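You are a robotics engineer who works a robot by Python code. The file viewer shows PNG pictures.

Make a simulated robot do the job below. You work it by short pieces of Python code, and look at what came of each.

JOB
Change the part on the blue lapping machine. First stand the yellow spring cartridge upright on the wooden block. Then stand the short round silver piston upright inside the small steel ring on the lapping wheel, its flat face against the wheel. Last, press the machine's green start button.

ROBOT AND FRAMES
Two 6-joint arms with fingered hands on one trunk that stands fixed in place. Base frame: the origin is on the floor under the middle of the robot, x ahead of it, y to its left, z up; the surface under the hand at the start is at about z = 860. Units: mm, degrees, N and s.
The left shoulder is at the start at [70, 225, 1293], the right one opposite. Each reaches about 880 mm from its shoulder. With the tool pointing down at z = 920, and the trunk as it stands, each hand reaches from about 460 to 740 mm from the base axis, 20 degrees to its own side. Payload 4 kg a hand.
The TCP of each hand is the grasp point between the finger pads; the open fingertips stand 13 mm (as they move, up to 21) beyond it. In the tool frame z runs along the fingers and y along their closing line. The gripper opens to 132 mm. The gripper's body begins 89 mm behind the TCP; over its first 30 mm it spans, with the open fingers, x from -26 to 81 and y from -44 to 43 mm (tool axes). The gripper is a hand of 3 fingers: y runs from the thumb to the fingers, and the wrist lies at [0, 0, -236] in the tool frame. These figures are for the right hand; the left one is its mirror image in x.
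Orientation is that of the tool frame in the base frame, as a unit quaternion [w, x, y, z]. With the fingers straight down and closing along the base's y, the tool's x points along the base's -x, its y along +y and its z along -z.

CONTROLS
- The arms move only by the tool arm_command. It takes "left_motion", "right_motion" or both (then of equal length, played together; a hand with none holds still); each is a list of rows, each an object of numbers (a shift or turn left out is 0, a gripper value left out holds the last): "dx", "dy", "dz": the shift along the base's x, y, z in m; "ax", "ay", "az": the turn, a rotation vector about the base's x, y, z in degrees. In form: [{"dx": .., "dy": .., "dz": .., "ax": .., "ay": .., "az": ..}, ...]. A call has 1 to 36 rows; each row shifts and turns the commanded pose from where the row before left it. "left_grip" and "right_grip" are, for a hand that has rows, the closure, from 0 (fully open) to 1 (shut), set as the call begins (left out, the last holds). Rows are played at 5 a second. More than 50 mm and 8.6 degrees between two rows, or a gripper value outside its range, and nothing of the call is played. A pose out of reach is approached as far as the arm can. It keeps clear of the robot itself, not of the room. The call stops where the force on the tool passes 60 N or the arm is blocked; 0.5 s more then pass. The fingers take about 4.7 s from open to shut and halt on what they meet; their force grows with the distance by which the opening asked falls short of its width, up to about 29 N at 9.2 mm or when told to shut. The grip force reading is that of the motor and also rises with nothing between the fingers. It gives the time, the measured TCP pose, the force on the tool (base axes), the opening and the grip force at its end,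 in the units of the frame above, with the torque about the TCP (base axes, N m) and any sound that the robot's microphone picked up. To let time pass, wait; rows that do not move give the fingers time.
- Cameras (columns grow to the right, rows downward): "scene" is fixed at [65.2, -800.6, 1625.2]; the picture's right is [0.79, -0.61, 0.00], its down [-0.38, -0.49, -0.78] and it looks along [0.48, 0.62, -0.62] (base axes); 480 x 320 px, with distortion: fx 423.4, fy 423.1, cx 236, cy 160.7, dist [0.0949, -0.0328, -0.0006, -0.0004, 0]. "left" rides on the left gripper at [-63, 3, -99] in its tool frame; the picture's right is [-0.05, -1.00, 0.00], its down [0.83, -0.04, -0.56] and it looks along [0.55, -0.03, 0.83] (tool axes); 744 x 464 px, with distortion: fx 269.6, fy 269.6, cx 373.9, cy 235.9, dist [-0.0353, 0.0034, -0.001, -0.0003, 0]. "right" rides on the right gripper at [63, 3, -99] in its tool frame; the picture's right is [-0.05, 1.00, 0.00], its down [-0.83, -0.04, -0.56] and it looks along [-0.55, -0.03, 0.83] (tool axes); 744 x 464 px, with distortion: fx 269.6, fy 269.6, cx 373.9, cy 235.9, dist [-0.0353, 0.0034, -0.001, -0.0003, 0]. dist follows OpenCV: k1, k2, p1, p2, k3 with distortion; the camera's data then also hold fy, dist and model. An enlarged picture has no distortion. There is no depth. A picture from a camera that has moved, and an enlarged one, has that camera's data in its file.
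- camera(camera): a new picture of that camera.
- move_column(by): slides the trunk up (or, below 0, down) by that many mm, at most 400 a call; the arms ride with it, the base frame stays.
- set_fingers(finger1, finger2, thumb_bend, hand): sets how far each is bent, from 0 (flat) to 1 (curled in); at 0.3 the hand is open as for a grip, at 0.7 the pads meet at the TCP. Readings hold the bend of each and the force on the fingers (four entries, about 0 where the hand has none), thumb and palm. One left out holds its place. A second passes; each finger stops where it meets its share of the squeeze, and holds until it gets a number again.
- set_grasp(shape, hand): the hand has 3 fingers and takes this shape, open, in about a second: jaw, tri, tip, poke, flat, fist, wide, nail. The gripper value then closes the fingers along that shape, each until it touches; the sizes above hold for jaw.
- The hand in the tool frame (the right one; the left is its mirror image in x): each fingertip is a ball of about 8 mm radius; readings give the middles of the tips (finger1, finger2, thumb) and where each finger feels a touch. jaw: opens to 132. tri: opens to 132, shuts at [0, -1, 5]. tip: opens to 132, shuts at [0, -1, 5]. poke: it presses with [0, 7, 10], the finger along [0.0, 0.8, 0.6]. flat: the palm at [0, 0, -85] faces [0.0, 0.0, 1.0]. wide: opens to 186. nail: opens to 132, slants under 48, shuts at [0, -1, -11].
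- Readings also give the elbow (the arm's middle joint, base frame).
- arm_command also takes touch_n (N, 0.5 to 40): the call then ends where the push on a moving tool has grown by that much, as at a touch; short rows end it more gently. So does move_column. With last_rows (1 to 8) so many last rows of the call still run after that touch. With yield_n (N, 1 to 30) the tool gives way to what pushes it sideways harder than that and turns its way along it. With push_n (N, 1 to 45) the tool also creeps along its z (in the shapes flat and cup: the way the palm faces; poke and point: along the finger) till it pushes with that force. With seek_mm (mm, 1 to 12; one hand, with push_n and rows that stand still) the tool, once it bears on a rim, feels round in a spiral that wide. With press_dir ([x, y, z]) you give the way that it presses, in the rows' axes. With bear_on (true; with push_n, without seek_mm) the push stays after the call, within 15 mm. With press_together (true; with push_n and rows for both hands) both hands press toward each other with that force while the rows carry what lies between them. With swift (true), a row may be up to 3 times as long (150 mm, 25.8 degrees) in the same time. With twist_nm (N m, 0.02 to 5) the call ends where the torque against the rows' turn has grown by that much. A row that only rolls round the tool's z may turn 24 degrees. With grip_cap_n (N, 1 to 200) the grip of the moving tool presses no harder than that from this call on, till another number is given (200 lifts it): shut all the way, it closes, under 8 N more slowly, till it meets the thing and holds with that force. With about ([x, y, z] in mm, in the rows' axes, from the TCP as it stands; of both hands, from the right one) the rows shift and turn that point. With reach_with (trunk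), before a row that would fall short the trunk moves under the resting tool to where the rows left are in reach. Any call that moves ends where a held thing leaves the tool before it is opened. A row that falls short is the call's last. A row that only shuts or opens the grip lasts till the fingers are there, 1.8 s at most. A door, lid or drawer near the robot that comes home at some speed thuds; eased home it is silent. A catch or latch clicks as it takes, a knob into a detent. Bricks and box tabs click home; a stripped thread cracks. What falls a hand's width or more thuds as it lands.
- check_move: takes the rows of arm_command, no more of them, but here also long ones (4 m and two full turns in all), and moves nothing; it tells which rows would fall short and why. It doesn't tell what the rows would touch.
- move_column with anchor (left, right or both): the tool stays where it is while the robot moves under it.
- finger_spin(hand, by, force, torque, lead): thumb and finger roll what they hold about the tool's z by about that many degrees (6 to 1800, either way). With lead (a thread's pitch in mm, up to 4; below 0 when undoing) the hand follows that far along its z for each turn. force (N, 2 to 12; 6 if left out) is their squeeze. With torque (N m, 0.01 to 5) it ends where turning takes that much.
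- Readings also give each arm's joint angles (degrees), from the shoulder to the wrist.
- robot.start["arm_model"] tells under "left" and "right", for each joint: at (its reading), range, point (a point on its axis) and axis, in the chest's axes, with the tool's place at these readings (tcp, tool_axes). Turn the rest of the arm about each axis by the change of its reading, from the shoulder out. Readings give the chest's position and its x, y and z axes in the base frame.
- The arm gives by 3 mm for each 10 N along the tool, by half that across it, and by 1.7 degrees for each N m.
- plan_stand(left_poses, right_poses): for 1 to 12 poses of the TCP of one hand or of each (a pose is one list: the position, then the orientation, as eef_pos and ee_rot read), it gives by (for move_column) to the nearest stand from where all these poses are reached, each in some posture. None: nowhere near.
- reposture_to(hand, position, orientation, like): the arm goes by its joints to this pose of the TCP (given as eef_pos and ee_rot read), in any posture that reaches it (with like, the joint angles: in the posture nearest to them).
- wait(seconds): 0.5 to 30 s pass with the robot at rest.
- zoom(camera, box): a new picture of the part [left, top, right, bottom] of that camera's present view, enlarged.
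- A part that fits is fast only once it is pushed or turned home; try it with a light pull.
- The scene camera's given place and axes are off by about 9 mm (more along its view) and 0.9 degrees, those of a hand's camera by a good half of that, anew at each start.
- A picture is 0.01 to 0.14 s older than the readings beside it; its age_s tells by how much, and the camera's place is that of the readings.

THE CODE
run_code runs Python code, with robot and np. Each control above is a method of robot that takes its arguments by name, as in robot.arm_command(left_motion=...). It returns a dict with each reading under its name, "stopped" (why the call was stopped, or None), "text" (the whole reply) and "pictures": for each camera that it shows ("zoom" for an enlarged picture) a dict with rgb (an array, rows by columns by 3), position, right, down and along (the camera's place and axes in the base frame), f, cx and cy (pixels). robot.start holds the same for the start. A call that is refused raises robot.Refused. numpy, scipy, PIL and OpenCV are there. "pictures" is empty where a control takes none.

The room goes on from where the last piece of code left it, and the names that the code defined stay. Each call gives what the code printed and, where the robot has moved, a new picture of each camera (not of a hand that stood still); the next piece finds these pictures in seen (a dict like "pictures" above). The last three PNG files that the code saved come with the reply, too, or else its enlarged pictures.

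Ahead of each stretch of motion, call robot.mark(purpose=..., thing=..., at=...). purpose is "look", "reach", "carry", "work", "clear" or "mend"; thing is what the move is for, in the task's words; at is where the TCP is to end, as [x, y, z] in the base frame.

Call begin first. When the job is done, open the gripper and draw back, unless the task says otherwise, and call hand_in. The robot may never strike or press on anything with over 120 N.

Request:
begin()

```text
The code runs in /workdir/runs/start0.
time_s: 0.0
left_eef_pos: [431.1, 224.3, 1189.3]
left_ee_rot: [-0.021, 0.0, 1.0, 0.0]
left_force: [1.0, 0.1, 0.1]
left_torque: [-0.01, -0.01, 0.01]
left_opening: 131.8
left_grip_force: 0.1
left_shape: jaw
left_bend: [0.3, 0.3, 0.3]
left_finger forces: [0.0, 0.0, 0.0, 0.0, 0.0, 0.0]
left_fingertips: [[-12.2, 73.9, 5.0], [11.8, 73.7, 4.9], [-0.3, -74.5, 3.9]]
left_joint angles: [171.9, 0.0, 0.0, 120.1, 0.0, -53.2, 90.0]
left_elbow: [146.9, 226.0, 1606.1]
right_eef_pos: [548.0, -224.3, 1240.2]
right_ee_rot: [-0.001, 0.0, 1.0, 0.0]
right_force: [0.5, -0.9, 0.2]
right_torque: [0.0, -0.01, 0.0]
right_opening: 132.0
right_grip_force: 0.0
right_shape: jaw
right_bend: [0.3, 0.3, 0.3]
right_finger forces: [0.0, 0.0, 0.1, 0.1, 0.0, 0.0]
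right_fingertips: [[12.3, 73.9, 4.2], [-11.7, 74.4, 4.6], [0.0, -75.0, 4.1]]
right_joint angles: [158.9, 0.0, 0.0, 91.6, 0.0, -66.2, -90.0]
right_elbow: [216.0, -221.9, 1584.3]
trunk travel left (down, up): [-826.0, 14.0]
chest position: [24.9, -0.3, 1292.1]
chest axes: [[0.9998, 0.0, -0.0191], [0.0, 1.0, 0.0], [0.0191, 0.0, 0.9998]]
at 0 s; pictures: scene, right, left
```

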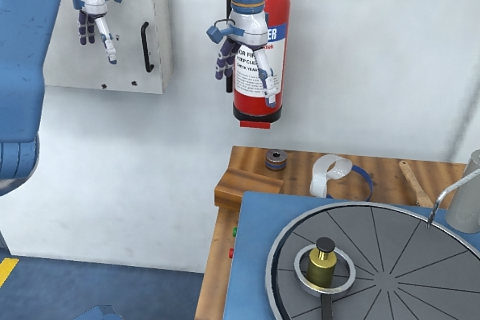

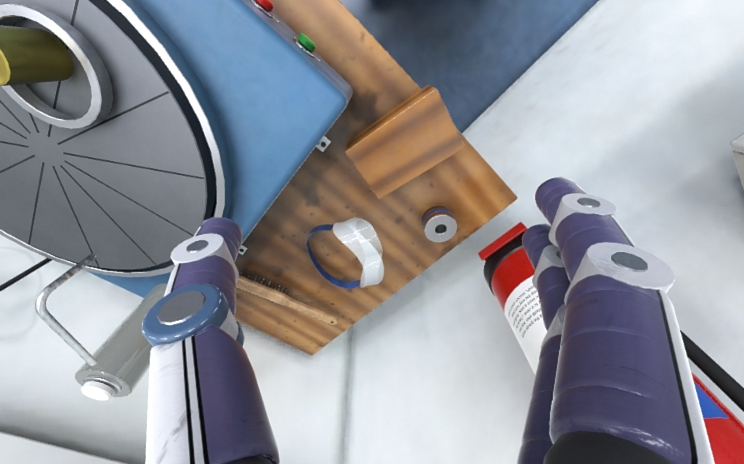

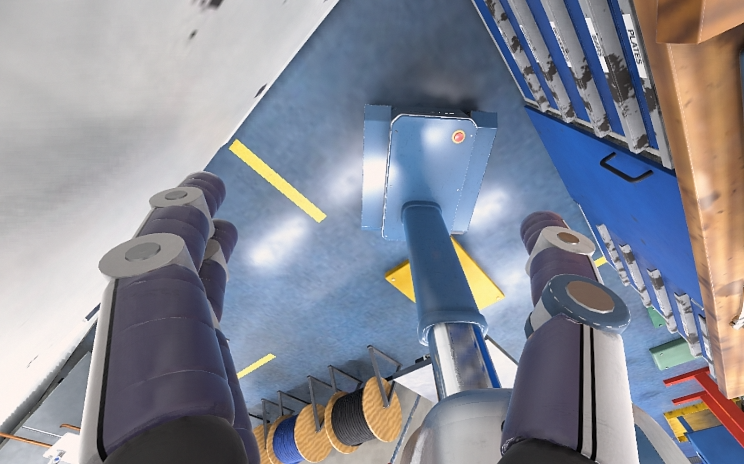

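```python
from PIL import Image
import cv2, json
S=robot.start
print(S.keys())
for k,p in S['pictures'].items():
    print(k,{a:b for a,b in p.items() if a!='rgb'})
print(S['arm_model'])
z1=robot.zoom(camera='scene',box=[270,215,390,320])
z2=robot.zoom(camera='scene',box=[200,130,320,215])
z3=robot.zoom(camera='scene',box=[200,200,300,280])
for z in (z1,z2,z3):
    print({a:(b if a!='rgb' else b.shape) for a,b in z['pictures']['zoom'].items()})
```

```text
dict_keys(['stopped', 'text', 'time_s', 'left_eef_pos', 'left_ee_rot', 'left_force', 'left_torque', 'left_opening', 'left_grip_force', 'left_shape', 'left_bend', 'left_finger forces', 'left_fingertips', 'left_joint angles', 'left_elbow', 'right_eef_pos', 'right_ee_rot', 'right_force', 'right_torque', 'right_opening', 'right_grip_force', 'right_shape', 'right_bend', 'right_finger forces', 'right_fingertips', 'right_joint angles', 'right_elbow', 'trunk travel left (down, up)', 'chest position', 'chest axes', 'pictures', 'arm_model'])
scene {'position': array([  65.2, -800.6, 1625.2]), 'right': array([ 0.7887, -0.6148,  0.    ]), 'down': array([-0.382 , -0.49  , -0.7836]), 'along': array([ 0.4818,  0.618 , -0.6213]), 'f': 423.4, 'cx': 236.0, 'cy': 160.7, 'fy': 423.1, 'dist': array([ 0.0949, -0.0328, -0.0006, -0.0004,  0.    ]), 'model': 'radial', 'age_s': 0.046}
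right {'position': array([ 484.5, -222.2, 1340.4]), 'right': array([0.0519, 0.9986, 0.0012]), 'down': array([ 0.8313, -0.044 ,  0.5541]), 'along': array([ 0.5534, -0.0278, -0.8325]), 'f': 269.6, 'cx': 373.9, 'cy': 235.9, 'fy': 269.6, 'dist': array([-0.0353,  0.0034, -0.001 , -0.0003,  0.    ]), 'model': 'radial', 'age_s': 0.024}
left {'position': array([ 497. ,  229. , 1286.5]), 'right': array([ 0.0506, -0.9988, -0.0015]), 'down': array([-0.806 , -0.0418,  0.5904]), 'along': array([-0.5897, -0.0286, -0.807 ]), 'f': 269.6, 'cx': 373.9, 'cy': 235.9, 'fy': 269.6, 'dist': array([-0.0353,  0.0034, -0.001 , -0.0003,  0.    ]), 'model': 'radial', 'age_s': 0.048}
{'left': {'at': [171.93, 0.01, 0.0, 120.06, -0.01, -53.18, 90.01], 'range': [[-66.0, 170.0], [-23.0, 147.0], [0.0, 0.0], [2.0, 144.0], [-164.0, 164.0], [-115.0, 115.0], [-172.0, 172.0]], 'point': [[45.3, 155.0, 1.3], [45.3, 225.0, 1.3], [57.1, 225.0, 97.4], [114.3, 225.1, 317.9], [213.5, 225.1, 280.6], [385.8, 225.0, 150.6], [385.5, 225.0, 95.6]], 'axis': [[0.0, -1.0, 0.0], [-0.9926, 0.0, 0.1215], [0.0, 0.0, 0.0], [0.0, 1.0, -0.0002], [-0.7982, 0.0001, 0.6024], [-0.0001, -1.0, 0.0], [0.0038, 0.0, 1.0]], 'slides': [False, False, False, False, False, False, False], 'tcp': [384.8, 225.0, -85.8], 'tool_axes': [[-1.0, 0.0, 0.0038], [0.0, 1.0, 0.0], [-0.0038, 0.0, -1.0]]}, 'right': {'at': [158.86, 0.0, 0.0, 91.62, 0.0, -66.23, -90.0], 'range': [[-66.0, 170.0], [-23.0, 147.0], [0.0, 0.0], [2.0, 144.0], [-164.0, 164.0], [-115.0, 115.0], [-172.0, 172.0]], 'point': [[45.3, -155.0, 1.3], [45.3, -225.0, 1.3], [78.5, -225.0, 92.2], [184.1, -225.0, 294.1], [289.6, -225.0, 284.4], [490.2, -225.0, 204.7], [492.2, -225.0, 149.8]], 'axis': [[0.0, -1.0, 0.0], [0.9394, 0.0, -0.3429], [0.0, 0.0, 0.0], [0.0, 1.0, 0.0], [0.9293, 0.0, -0.3692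], [0.0, -1.0, 0.0], [0.0368, 0.0, -0.9993]], 'slides': [False, False, False, False, False, False, False], 'tcp': [498.9, -225.0, -31.5], 'tool_axes': [[-0.9993, 0.0, -0.0368], [0.0, 1.0, 0.0], [0.0368, 0.0, -0.9993]]}}
{'position': array([  65.2, -800.6, 1625.2]), 'right': array([ 0.7887, -0.6148,  0.    ]), 'down': array([-0.382 , -0.49  , -0.7836]), 'along': array([ 0.4818,  0.618 , -0.6213]), 'f': 1305.6, 'cx': -46.3, 'cy': -165.6, 'age_s': 0.046, 'rgb': (320, 480, 3)}
{'position': array([  65.2, -800.6, 1625.2]), 'right': array([ 0.7887, -0.6148,  0.    ]), 'down': array([-0.382 , -0.49  , -0.7836]), 'along': array([ 0.4818,  0.618 , -0.6213]), 'f': 1595.0, 'cx': 149.9, 'cy': 115.5, 'age_s': 0.046, 'rgb': (320, 480, 3)}
{'position': array([  65.2, -800.6, 1625.2]), 'right': array([ 0.7887, -0.6148,  0.    ]), 'down': array([-0.382 , -0.49  , -0.7836]), 'along': array([ 0.4818,  0.618 , -0.6213]), 'f': 1707.8, 'cx': 183.7, 'cy': -158.5, 'age_s': 0.046, 'rgb': (320, 480, 3)}
at 0 s; pictures: 002_zoom.png, 003_zoom.png, 004_zoom.png
```

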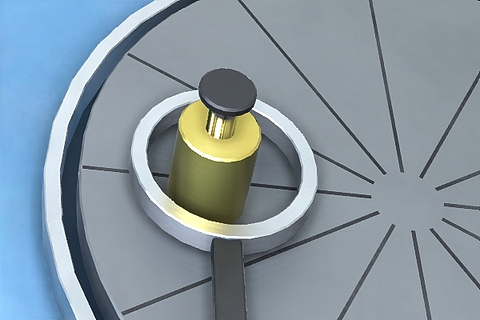

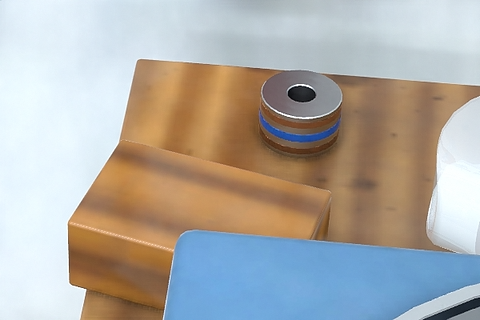

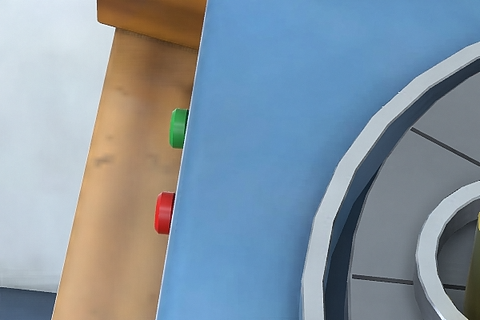

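```python
z4=robot.zoom(camera='right',box=[0,0,180,140])
z5=robot.zoom(camera='right',box=[400,190,480,256])
z6=robot.zoom(camera='right',box=[240,0,380,90])
for z in (z4,z5,z6):
    print({a:(b if a!='rgb' else b.shape) for a,b in z['pictures']['zoom'].items()})
```

```text
{'position': array([ 484.5, -222.2, 1340.4]), 'right': array([0.0519, 0.9986, 0.0012]), 'down': array([ 0.8313, -0.044 ,  0.5541]), 'along': array([ 0.5534, -0.0278, -0.8325]), 'f': 797.2, 'cx': 1216.7, 'cy': 750.6, 'age_s': 0.024, 'rgb': (462, 744, 3)}
{'position': array([ 484.5, -222.2, 1340.4]), 'right': array([0.0519, 0.9986, 0.0012]), 'down': array([ 0.8313, -0.044 ,  0.5541]), 'along': array([ 0.5534, -0.0278, -0.8325]), 'f': 1874.3, 'cx': -89.9, 'cy': 320.5, 'age_s': 0.024, 'rgb': (462, 744, 3)}
{'position': array([ 484.5, -222.2, 1340.4]), 'right': array([0.0519, 0.9986, 0.0012]), 'down': array([ 0.8313, -0.044 ,  0.5541]), 'along': array([ 0.5534, -0.0278, -0.8325]), 'f': 1292.7, 'cx': 688.3, 'cy': 1167.1, 'age_s': 0.024, 'rgb': (462, 744, 3)}
at 0 s; pictures: 005_zoom.png, 006_zoom.png, 007_zoom.png
```

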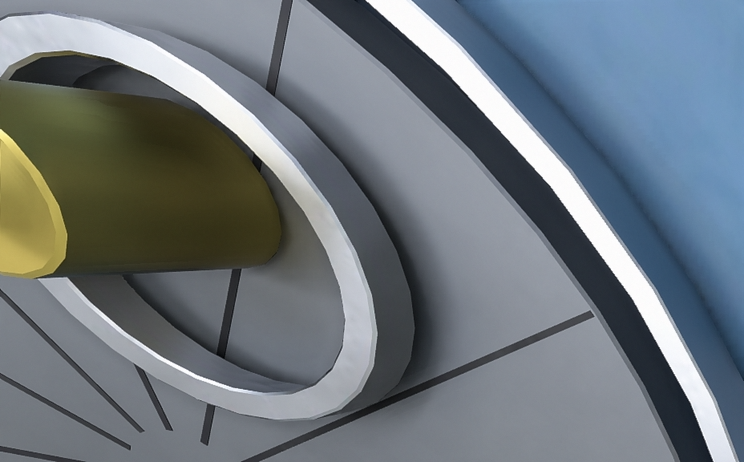

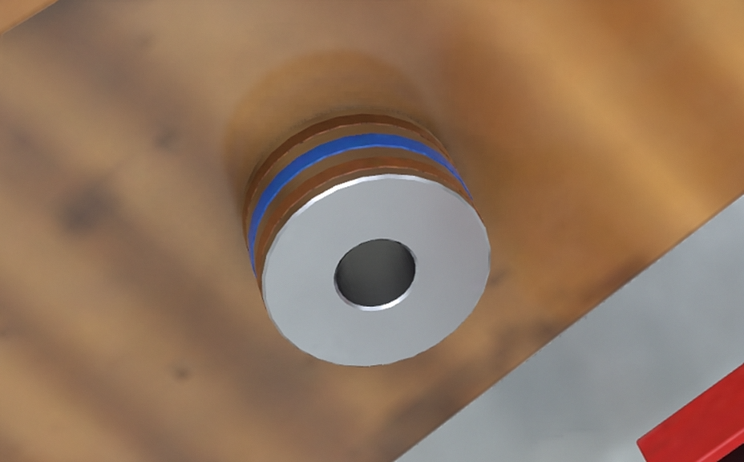

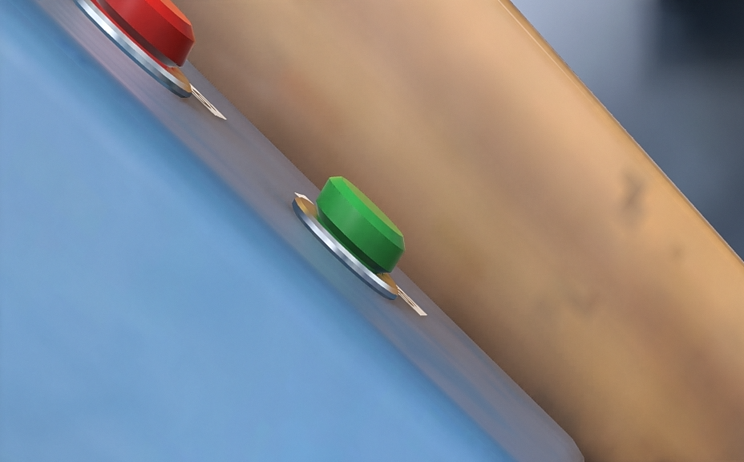

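```python
from scipy.spatial.transform import Rotation as Rot
from scipy.optimize import least_squares
np.set_printoptions(precision=2,suppress=True,linewidth=150)
def Kd(p):
    K=np.array([[p['f'],0,p['cx']],[0,p.get('fy',p['f']),p['cy']],[0,0,1.]])
    d=np.array(p.get('dist',np.zeros(5)),float)
    return K,d
def Rc(p): return np.array([p['right'],p['down'],p['along']],float)
def ray(p,uv):
    K,d=Kd(p)
    n=cv2.undistortPoints(np.array([[uv]],float),K,d)[0,0]
    v=Rc(p).T@np.array([n[0],n[1],1]); return np.array(p['position'],float),v/np.linalg.norm(v)
def onz(p,uv,z):
    o,v=ray(p,uv); return o+v*(z-o[2])/v[2]
def proj(p,X):
    X=np.atleast_2d(np.array(X,float)); K,d=Kd(p)
    Xc=(X-p['position'])@Rc(p).T
    return cv2.projectPoints(Xc,np.zeros(3),np.zeros(3),K,d)[0][:,0,:]
def tri(*obs):
    A=np.zeros((3,3));b=np.zeros(3);rs=[]
    for p,uv in obs:
        o,v=ray(p,uv);M=np.eye(3)-np.outer(v,v);A+=M;b+=M@o;rs.append((o,M))
    X=np.linalg.solve(A,b)
    return X,[round(float(np.linalg.norm(M@(X-o))),1) for o,M in rs]
Z=lambda z:z['pictures']['zoom']
sc=S['pictures']['scene'];rc=S['pictures']['right']
print('piston top',tri((Z(z2),(301.5,93.5)),(Z(z5),(375,274))))
print('green',tri((Z(z3),(172,128)),(Z(z6),(372,208))))
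print('wheel ctr',tri((Z(z1),(408,201)),(rc,(46,148))))
print('table corner',tri((Z(z2),(138,59)),(rc,(517,198))))
print('block far-left top',tri((Z(z2),(122,140)),(rc,(465,144))))
print('block far-right top',tri((Z(z2),(331,191)),(rc,(381,198))))
print('block near-left top',tri((Z(z2),(69,222)),(rc,(436,89))))
print('machine corner top',tri((Z(z2),(180,232)),(rc,(349,99))))
def save(p,name,s=2):
    im=Image.fromarray(p['rgb'] if isinstance(p,dict) else p);im.resize((im.width*s,im.height*s),Image.LANCZOS).save(name)
save(sc,'a.png',3);save(rc,'b.png',2)
```

```text
piston top (array([777.78, -95.81, 866.29]), [11.2, 11.2])
green (array([ 454.52, -299.54,  922.88]), [5.4, 5.4])
wheel ctr (array([ 539.04, -611.59, 1024.94]), [9.0, 9.0])
table corner (array([752.75,  86.31, 800.04]), [7.4, 7.4])
block far-left top (array([609.78, -73.86, 882.64]), [3.2, 3.2])
block far-right top (array([ 691.22, -216.64,  892.22]), [8.6, 8.6])
block near-left top (array([ 524.01, -128.56,  888.  ]), [4.1, 4.1])
machine corner top (array([ 521.41, -252.28,  970.98]), [4.5, 4.5])
at 0 s; pictures: a.png, b.png
```

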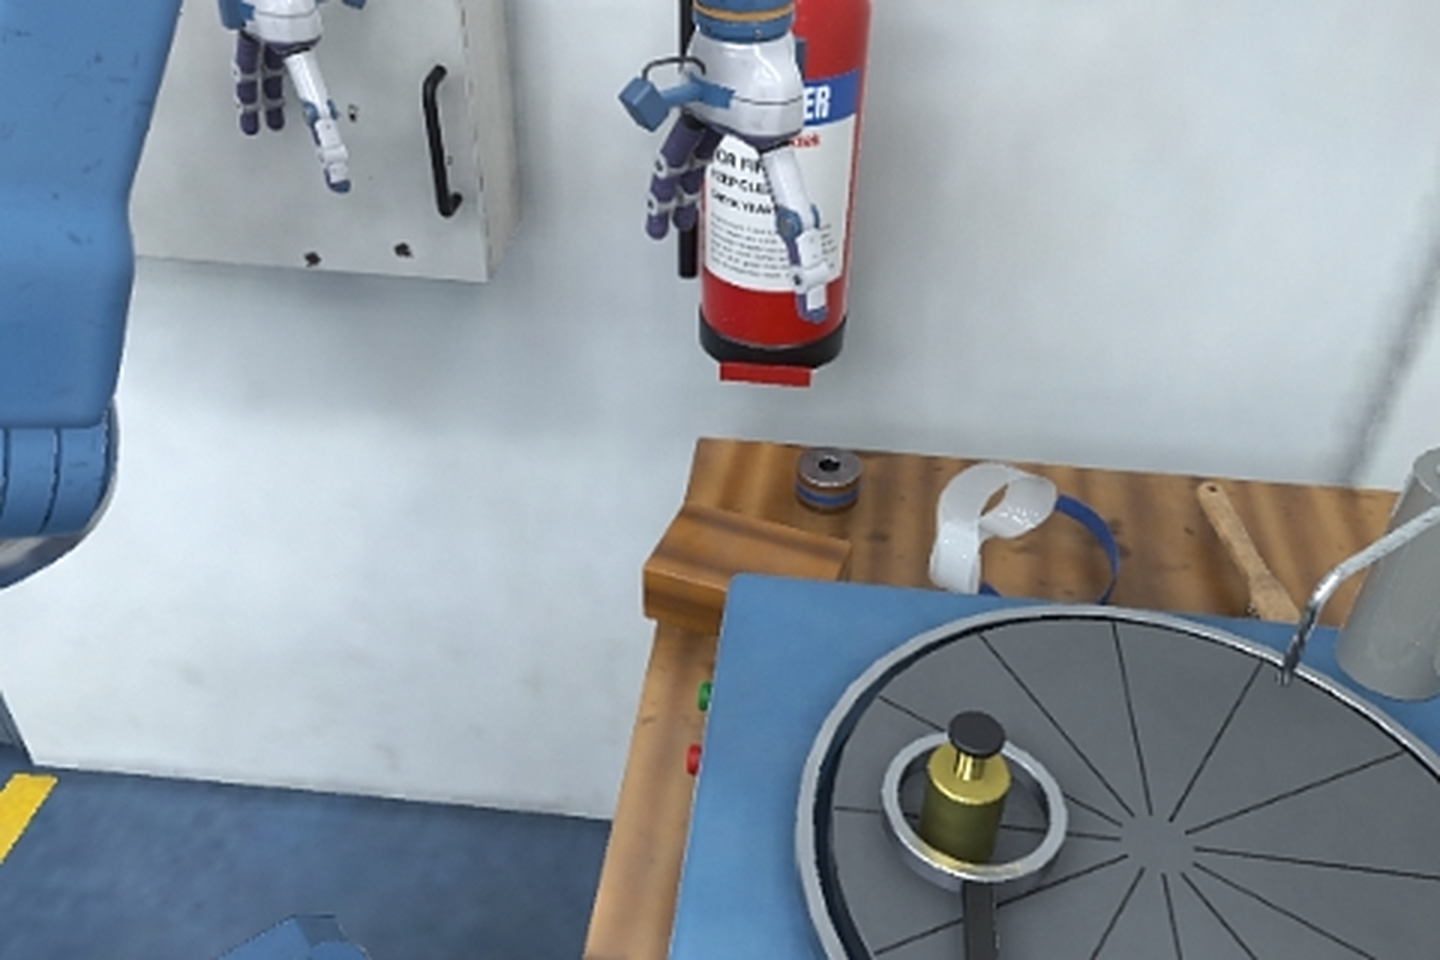

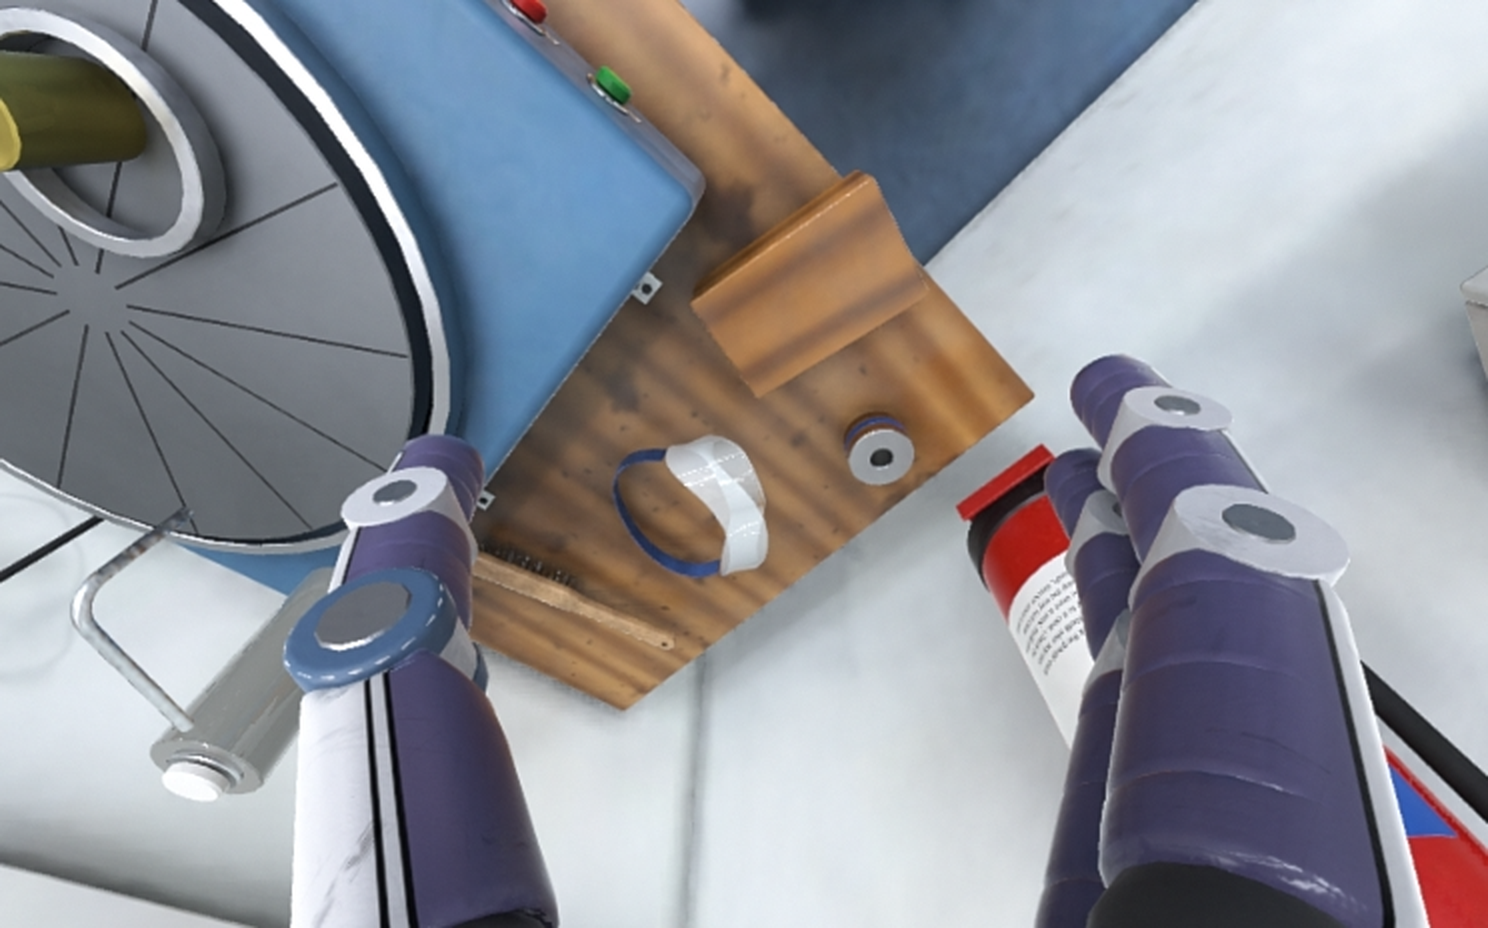

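```python
z7=robot.zoom(camera='scene',box=[195,30,315,115])
z8=robot.zoom(camera='scene',box=[55,0,150,70])
z9=robot.zoom(camera='right',box=[330,75,530,215])
save(Z(z7),'a.png',2);save(Z(z8),'b.png',2);save(Z(z9),'c.png',2)
def TR(r,h='right'):
    q=r[h+'_ee_rot'];return np.array(r[h+'_eef_pos']),Rot.from_quat([q[1],q[2],q[3],q[0]])
for h,z in (('right',z7),('left',z8)):
    t,R=TR(S,h);tips=t+R.apply(S[h+'_fingertips']);print(tips,proj(Z(z),tips)*2)
```

```text
[[ 535.69 -150.4  1236.02]
 [ 559.69 -149.9  1235.58]
 [ 547.99 -299.3  1236.1 ]] [[230.02 270.16]
 [299.5  246.92]
 [634.56 471.86]]
[[ 443.08  298.2  1183.79]
 [ 419.1   298.   1184.9 ]
 [ 431.24  149.8  1185.39]] [[389.26 300.74]
 [309.47 317.19]
 [574.86 477.33]]
at 0 s; pictures: a.png, b.png, c.png
```

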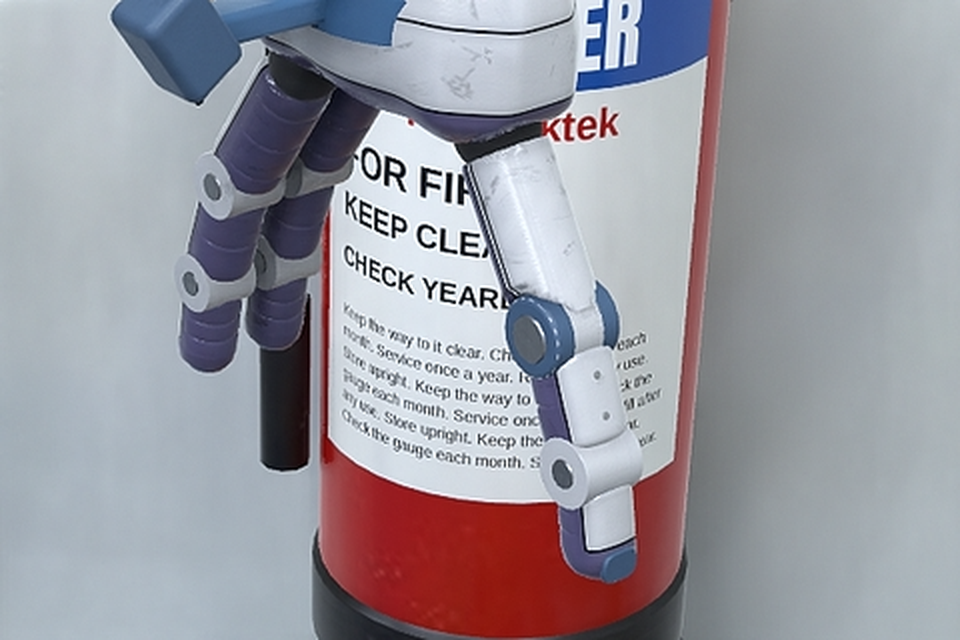

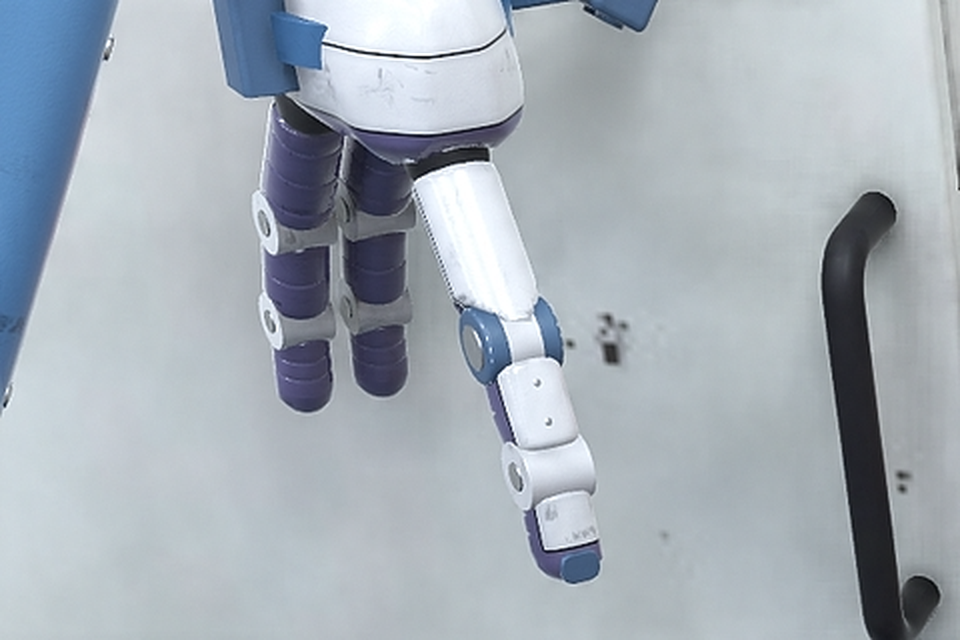

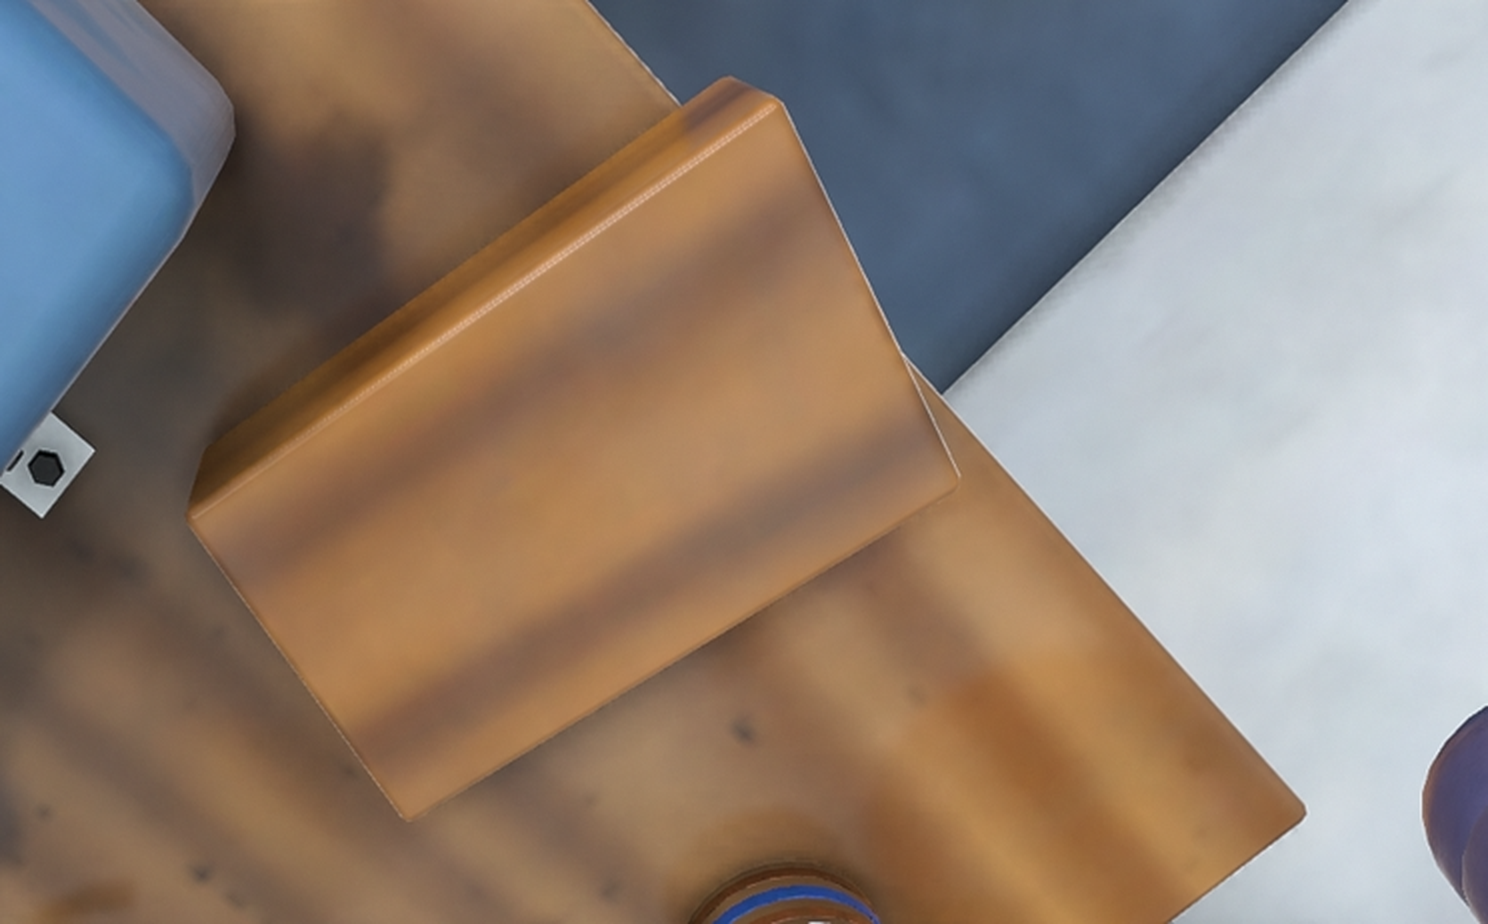

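```python
z10=robot.zoom(camera='scene',box=[260,190,460,320])
z11=robot.zoom(camera='right',box=[0,70,240,280])
z12=robot.zoom(camera='scene',box=[285,230,375,300])
save(Z(z10),'a.png',3);save(Z(z11),'b.png',2);save(Z(z12),'c.png',3)
```

```text
at 0 s; pictures: a.png, b.png, c.png
```

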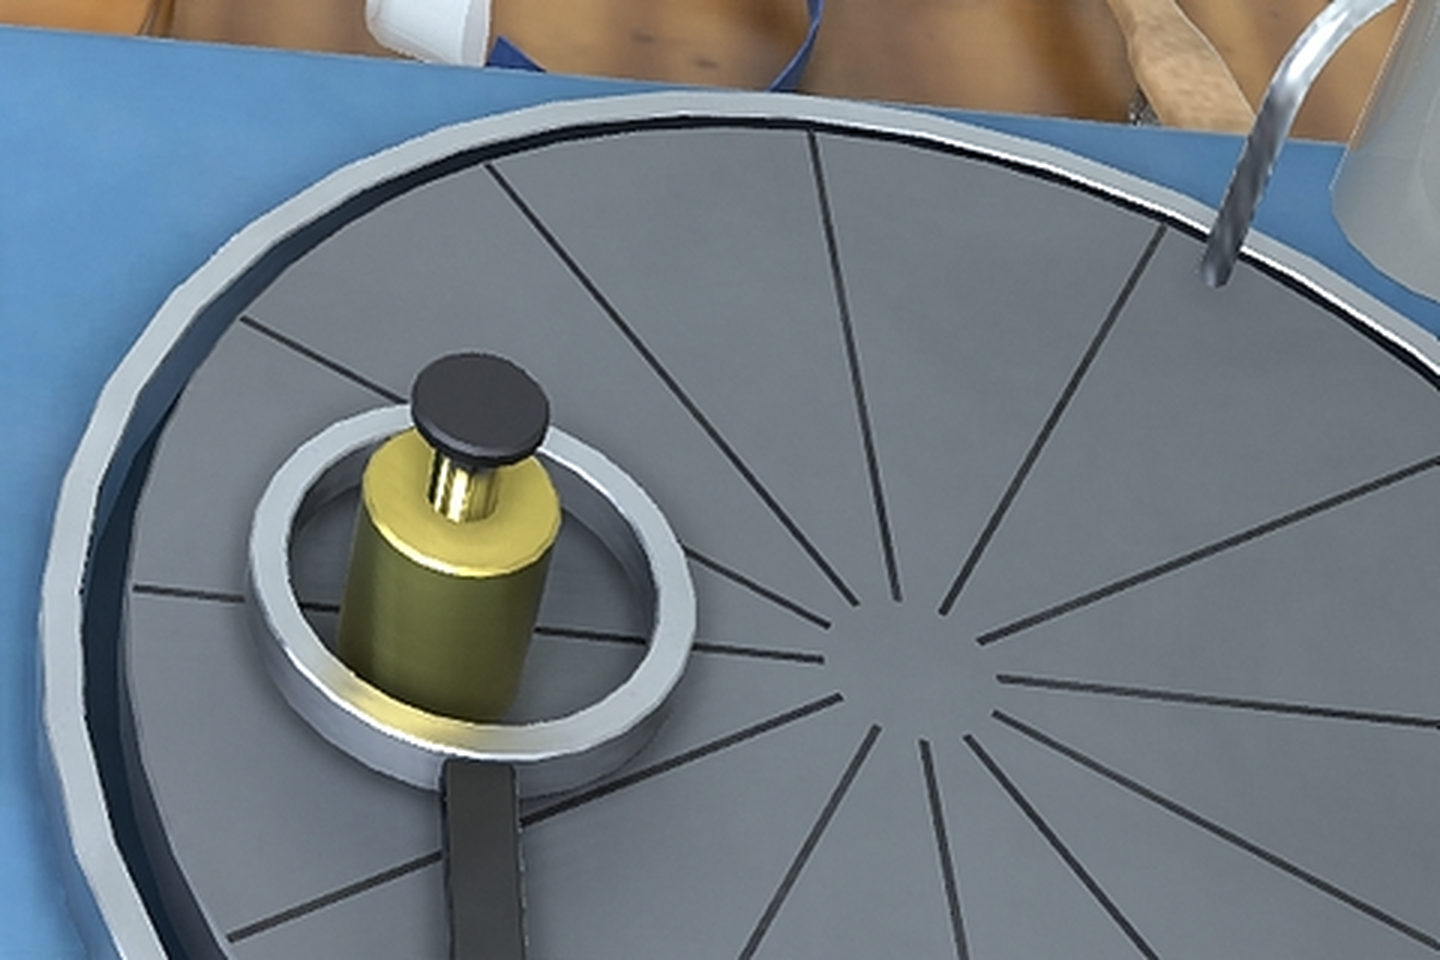

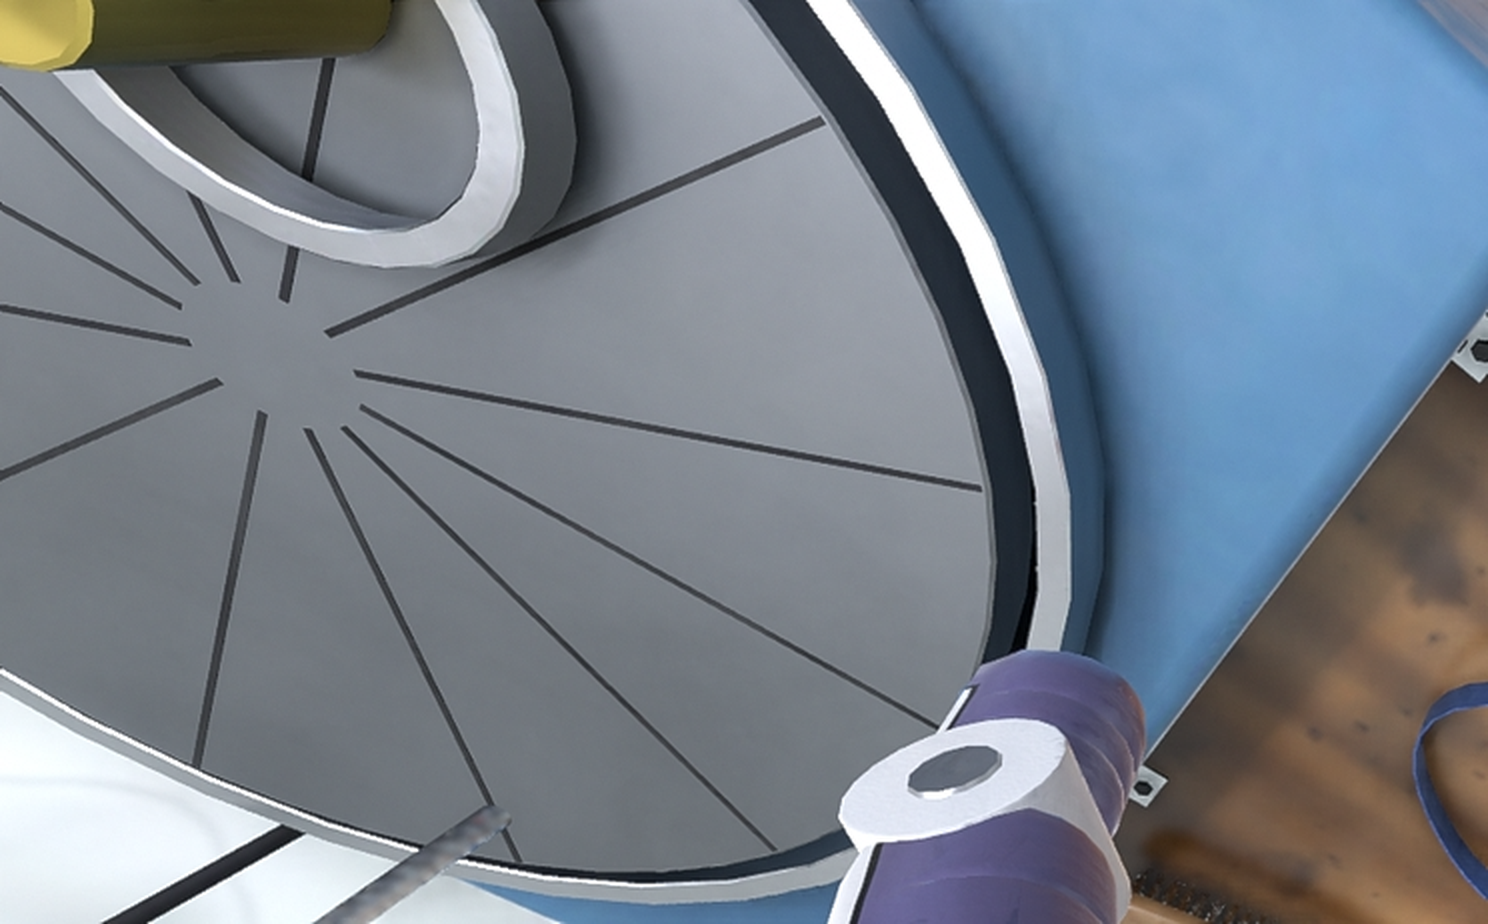

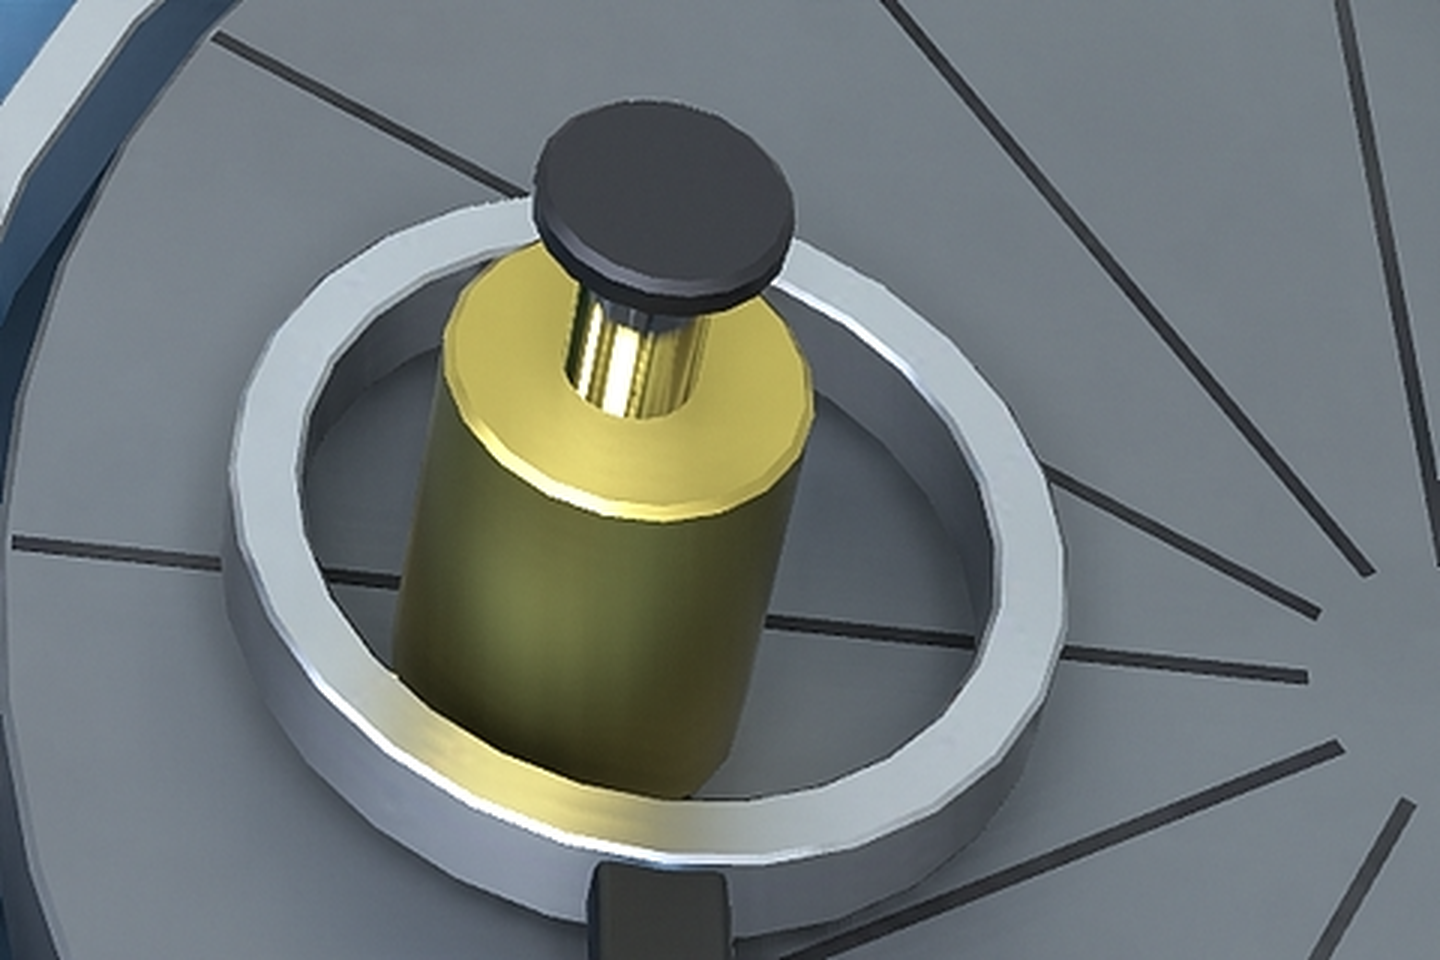

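```python
def adj(p,d):
    q=dict(p);R=Rot.from_rotvec(np.radians(d[3:6])).as_matrix()
    M=Rc(p); # offsets in camera frame
    q['position']=np.array(p['position'])+M.T@d[:3]
    M2=R@M
    q['right'],q['down'],q['along']=M2
    return q
gs_in={0:(823,660),1:(829,627),2:(857,604),3:(897,600),4:(943,613),5:(978,641),6:(998,678),7:(993,713),8:(967,736),9:(924,740),10:(878,726),11:(841,696)}
gs_out={0:(134,588),1:(241,318),2:(487,165),3:(812,131),4:(1164,226),11:(229,938)}
gr_in={0:(285,301),1:(328,334),2:(355,373),3:(360,406),4:(343,427),5:(307,429),6:(262,411),7:(220,381),8:(190,343),9:(181,306),10:(198,284),11:(236,281)}
gr_out={1:(823,120),2:(981,489),4:(775,850),5:(520,861),6:(198,766)}
def U(uv,s): return (np.array(uv,float)+0.5)/s-0.5
tR,RR=TR(S,'right');tL,RL=TR(S,'left')
tipsR=tR+RR.apply(S['right_fingertips']);tipsL=tL+RL.apply(S['left_fingertips'])
# obs: (cam, pic, uv, pointname, sigma_mrad)
obs=[]
for k,uv in gs_in.items(): obs.append(('s',Z(z10),U(uv,3),('gi',k),0.6))
for k,uv in gs_out.items(): obs.append(('s',Z(z10),U(uv,3),('go',k),0.6))
for k,uv in gr_in.items(): obs.append(('r',Z(z11),U(uv,2),('gi',k),1.2))
for k,uv in gr_out.items(): obs.append(('r',Z(z11),U(uv,2),('go',k),1.5))
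for X,uv in zip(tipsR,[(207,346),(276,322),(597,549)]): obs.append(('s',Z(z7),U(uv,2),('fix',X),2.5))
for X,uv in zip(tipsL,[(381,371),(305,386),(565,550)]): obs.append(('s',Z(z8),U(uv,2),('fix',X),2.5))
free={'piston':[778,-96,890],'green':[454,-300,923],'tc':[720,40,860],'bFL':[610,-74,900],'bFR':[691,-216,900],'bNL':[524,-128,900],'bNLb':[524,-128,860]}
obs+=[('s',Z(z2),(301.5,93.5),('f','piston'),.7),('r',Z(z5),(375,274),('f','piston'),1),
('s',Z(z3),(171,128),('f','green'),2),('r',Z(z6),(372,207),('f','green'),3),
('s',Z(z2),(137,58.5),('f','tc'),1),('r',Z(z9),U((1308,812),2),('f','tc'),1.5),
('s',Z(z2),(121,139),('f','bFL'),1),('r',Z(z9),U((962,483),2),('f','bFL'),1.5),
('s',Z(z2),(332,190.5),('f','bFR'),1),('r',Z(z9),U((407,824),2),('f','bFR'),1.5),
('s',Z(z2),(68,222),('f','bNL'),1),('r',Z(z9),U((782,101),2),('f','bNL'),1.5),
('s',Z(z2),(69,285),('f','bNLb'),1.5),('r',Z(z9),U((728,74),2),('f','bNLb'),2)]
def solve():
    names=list(free)
    x0=np.r_[np.zeros(12),539,-611,1020,140,20,190,np.array([free[n] for n in names]).ravel()]
    def unpack(x): return x[:6],x[6:12],x[12:18],dict(zip(names,x[18:].reshape(-1,3)))
    def res(x):
        ds,dr,w,P=unpack(x);r=[]
        for c,p,uv,(t,k),s in obs:
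            if t in('gi','go'):
                a=np.radians(w[3]-30*k);rad=w[4] if t=='gi' else w[5];X=w[:3]+rad*np.array([np.cos(a),np.sin(a),0])
            elif t=='fix':X=k
            else:X=P[k]
            r+=list((proj(adj(p,ds if c=='s' else dr),X)[0]-uv)/p['f']*1000/s)
        r+=list(ds[:3]/[6,6,9])+list(ds[3:]/0.7)+list(dr[:3]/3.5)+list(dr[3:]/0.4)
        r+=[(P['tc'][2]-860)/4,(P['bNLb'][2]-P['tc'][2])/1,P['bFL'][2]-P['bFR'][2],P['bFL'][2]-P['bNL'][2],P['bNL'][0]-P['bNLb'][0],P['bNL'][1]-P['bNLb'][1]]
        return np.array(r)
    o=least_squares(res,x0,loss='soft_l1')
    sd=np.sqrt(np.diag(np.linalg.inv(o.jac.T@o.jac)))
    return unpack(o.x),unpack(sd),o.fun
(ds,dr,W,P),sd,f=solve()
print(ds,dr,W,P,sd,f,sep='\n')
```

```text
[  3.1   -5.86 -13.04  -0.72  -0.35   0.52]
[-1.11 -1.36  3.12  0.02 -0.13  0.  ]
[ 548.28 -609.89 1030.82  135.2    19.91  181.84]
{'piston': array([ 766.87, -107.98,  900.44]), 'green': array([ 460.8 , -298.9 ,  940.52]), 'tc': array([727.68,  48.77, 860.43]), 'bFL': array([606.35, -88.63, 920.14]), 'bFR': array([ 688.41, -223.41,  920.26]), 'bNL': array([ 524.1 , -137.82,  919.98]), 'bNLb': array([ 523.7 , -138.26,  860.4 ])}
(array([3.77, 2.65, 6.15, 0.14, 0.21, 0.17]), array([2.82, 1.67, 2.6 , 0.12, 0.18, 0.21]), array([3.17, 3.71, 2.89, 0.24, 0.17, 1.33]), {'piston': array([3.74, 3.51, 4.07]), 'green': array([2.44, 2.92, 4.  ]), 'tc': array([3.26, 3.88, 3.49]), 'bFL': array([2.61, 3.3 , 3.52]), 'bFR': array([3.07, 3.13, 3.55]), 'bNL': array([2.25, 3.06, 3.54]), 'bNLb': array([2.27, 3.05, 3.56])})
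[ 0.39 -0.15  0.37 -0.34 -0.12  0.38  0.38  0.03 -0.49  0.26  0.33  0.41 -0.24 -0.07  0.14 -0.39 -0.4  -0.33 -0.15  0.25 -0.18 -0.    0.04  0.13
 -0.08 -0.16  0.43 -0.22  0.05 -0.85 -0.47  0.89  0.15 -0.34 -0.07  0.36 -0.86 -0.48 -0.23  0.08  0.38 -0.03  0.61  0.35  0.2  -0.4   0.59 -0.4
  0.76  0.78 -0.14 -0.15 -0.38 -0.57  0.03  0.38 -0.05 -0.01 -0.06  0.52 -0.43  0.03  0.01 -0.16  0.15 -0.02 -0.12  0.28 -0.61 -0.26  0.03 -0.29
 -0.01 -0.11  0.54 -0.05  0.09  0.25 -0.22  0.32 -0.16  0.21  0.21 -0.11  0.05 -0.13  0.15 -0.01  0.04 -0.06  0.21  0.16  0.12 -0.04 -0.29  0.1
 -0.06  0.13 -0.17  0.33  0.04  0.17 -0.36 -0.58 -0.53 -0.18  0.03  0.22  0.46  0.35  0.52 -0.98 -1.45 -1.03 -0.5   0.74 -0.32 -0.39  0.89  0.05
 -0.32  0.    0.11 -0.03 -0.12  0.16  0.41  0.44]
at 0 s; pictures: none, as the robot has not moved
```

```python
As=lambda p:adj(p,ds); Ar=lambda p:adj(p,dr)
def circ(pts):
    pts=np.array(pts)[:,:2];A=np.c_[2*pts,np.ones(len(pts))];s=np.linalg.lstsq(A,(pts**2).sum(1),rcond=None)[0]
    r=np.sqrt(s[2]+s[0]**2+s[1]**2);return np.r_[s[:2],r,np.std(np.linalg.norm(pts-s[:2],axis=1))]
def cz(p,uvs,s,z): return circ([onz(p,U(uv,s),z) for uv in uvs])
ring_in_s=[(304,470),(325,570),(400,678),(520,755),(640,795),(770,800),(900,755),(970,670),(998,560),(975,455),(900,355),(800,290),(480,262),(400,305),(335,370)]
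ring_in_r=[(10,65),(50,52),(110,60),(180,93),(250,150),(310,220),(342,290),(342,350),(315,385),(270,394),(200,376),(130,337),(75,285)]
for z in (1045,1050,1055,1060,1065,1070):
    print('ring',z,cz(As(Z(z12)),ring_in_s,3,z),cz(Ar(Z(z4)),ring_in_r,1,z))
top_s=[(443,350),(455,410),(500,465),(570,505),(660,522),(740,507),(795,462),(816,400),(800,335),(480,278),(520,250)]
top_r=[(0,129),(25,154),(52,195),(66,235),(64,262),(50,275),(25,278)]
for z in (1100,1105,1110,1115,1120,1125,1130):
    print('top',z,cz(As(Z(z12)),top_s,3,z),cz(Ar(Z(z4)),top_r,1,z))
bot_r=[(230,135),(255,168),(272,198),(281,230),(279,252),(265,266)]
print('bot',cz(Ar(Z(z4)),bot_r,1,W[2]))
cap=[(535,185),(548,225),(590,265),(660,293),(730,292),(775,265),(795,215),(780,165),(735,120),(660,100),(590,112),(548,148)]
for z in (1135,1140,1145,1150,1155,1160): print('cap',z,cz(As(Z(z12)),cap,3,z))
pt=[(262,280),(275,232),(315,192),(385,173),(445,188),(480,220),(490,260),(478,310),(430,352),(365,366),(305,352),(272,320)]
print('piston',cz(Ar(Z(z5)),pt,1,900.4))
print('block NR',onz(Ar(Z(z9)),U((187,520),2),920))
print('red',tri((As(Z(z3)),(156,213)),(Ar(Z(z6)),(162,5))))
print('mach corner',tri((As(Z(z2)),(180,232)),(Ar(rc),(349,99))))
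for z in (980,990,1000,1010):
    print(z,'front edge',onz(As(Z(z3)),(207,0),z),onz(As(Z(z3)),(157,319),z),onz(Ar(Z(z6)),(30,15),z),onz(Ar(Z(z6)),(515,455),z))
print('table front',onz(As(Z(z3)),(115,30),860),onz(As(Z(z3)),(51,319),860))
print('table side',onz(As(Z(z2)),(137,59),860),onz(As(Z(z2)),(479,84),860),onz(Ar(rc),(312,355),860))
print('ext bracket', tri((As(sc),(240,125)),(Ar(rc),(521,223))),tri((As(sc),(270,128)),(Ar(rc),(478,253))))
print('wall floor',onz(As(sc),(12,254),0),onz(As(sc),(203,273),0),onz(Ar(rc),(598,0),0),onz(Ar(rc),(463,132),0))
print('nozzle',tri((As(Z(z10)),U((1214,275),3)),(Ar(Z(z11)),U((498,817),2))))
```

```text
ring 1045 [ 478.2  -534.54   43.24    0.42] [ 474.12 -541.46   43.73    0.46]
ring 1050 [ 474.71 -536.84   42.87    0.41] [ 474.31 -536.01   42.98    0.46]
ring 1055 [ 471.21 -539.14   42.51    0.41] [ 474.49 -530.57   42.24    0.45]
ring 1060 [ 467.71 -541.45   42.15    0.41] [ 474.68 -525.12   41.49    0.44]
ring 1065 [ 464.22 -543.75   41.78    0.4 ] [ 474.87 -519.67   40.74    0.43]
ring 1070 [ 460.72 -546.06   41.42    0.4 ] [ 475.05 -514.23   39.99    0.42]
top 1100 [ 452.12 -544.85   21.41    0.26] [ 461.58 -525.19   20.7     0.16]
top 1105 [ 448.51 -547.29   21.21    0.25] [ 462.08 -518.82   20.26    0.16]
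top 1110 [ 444.9  -549.74   21.01    0.25] [ 462.57 -512.45   19.82    0.15]
top 1115 [ 441.29 -552.18   20.81    0.25] [ 463.07 -506.09   19.39    0.15]
top 1120 [ 437.68 -554.62   20.62    0.25] [ 463.56 -499.72   18.95    0.15]
top 1125 [ 434.06 -557.07   20.42    0.24] [ 464.06 -493.35   18.51    0.14]
top 1130 [ 430.45 -559.51   20.22    0.24] [ 464.55 -486.99   18.08    0.14]
bot [ 459.47 -542.65   24.21    0.28]
cap 1135 [ 449.07 -546.96   14.45    0.24]
cap 1140 [ 445.24 -549.56   14.31    0.23]
cap 1145 [ 441.4  -552.15   14.16    0.23]
cap 1150 [ 437.57 -554.74   14.02    0.23]
cap 1155 [ 433.74 -557.33   13.88    0.23]
cap 1160 [ 429.91 -559.92   13.73    0.22]
piston [ 766.75 -107.81   31.56    0.66]
block NR [ 605.52 -272.81  920.  ]
red (array([ 420.12, -340.28,  938.29]), [1.0, 1.0])
mach corner (array([ 524.66, -253.88,  992.31]), [1.6, 1.6])
980 front edge [ 513.24 -263.13  980.  ] [ 360.6  -417.76  980.  ] [ 427.84 -356.42  980.  ] [ 513.01 -265.76  980.  ]
990 front edge [ 506.41 -271.4   990.  ] [ 356.09 -423.69  990.  ] [ 429.44 -352.69  990.  ] [ 512.23 -264.57  990.  ]
1000 front edge [ 499.57 -279.68 1000.  ] [ 351.57 -429.62 1000.  ] [ 431.04 -348.96 1000.  ] [ 511.44 -263.38 1000.  ]
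1010 front edge [ 492.74 -287.96 1010.  ] [ 347.06 -435.54 1010.  ] [ 432.65 -345.23 1010.  ] [ 510.66 -262.2  1010.  ]
table front [ 529.73 -149.86  860.  ] [ 368.78 -311.44  860.  ]
table side [727.68  49.13 860.  ] [ 930.64 -148.02  860.  ] [1228.69 -448.65  860.  ]
ext bracket (array([723.41,   8.73, 959.87]), [0.0, 0.0]) (array([787.65, -50.57, 954.4 ]), [1.1, 1.1])
wall floor [ 75.09 923.45   0.  ] [728.21 268.32   0.  ] [321.76 662.18   0.  ] [801.67 191.13   0.  ]
nozzle (array([ 675.71, -595.72, 1070.31]), [0.1, 0.1])
at 0 s; pictures: none, as the robot has not moved
```

```python
z13=robot.zoom(camera='scene',box=[190,60,330,180])
z14=robot.zoom(camera='right',box=[400,180,620,380])
save(Z(z13),'a.png',3);save(Z(z14),'b.png',2)
save(S['pictures']['left'],'c.png',2)
```

```text
at 0 s; pictures: a.png, b.png, c.png
```

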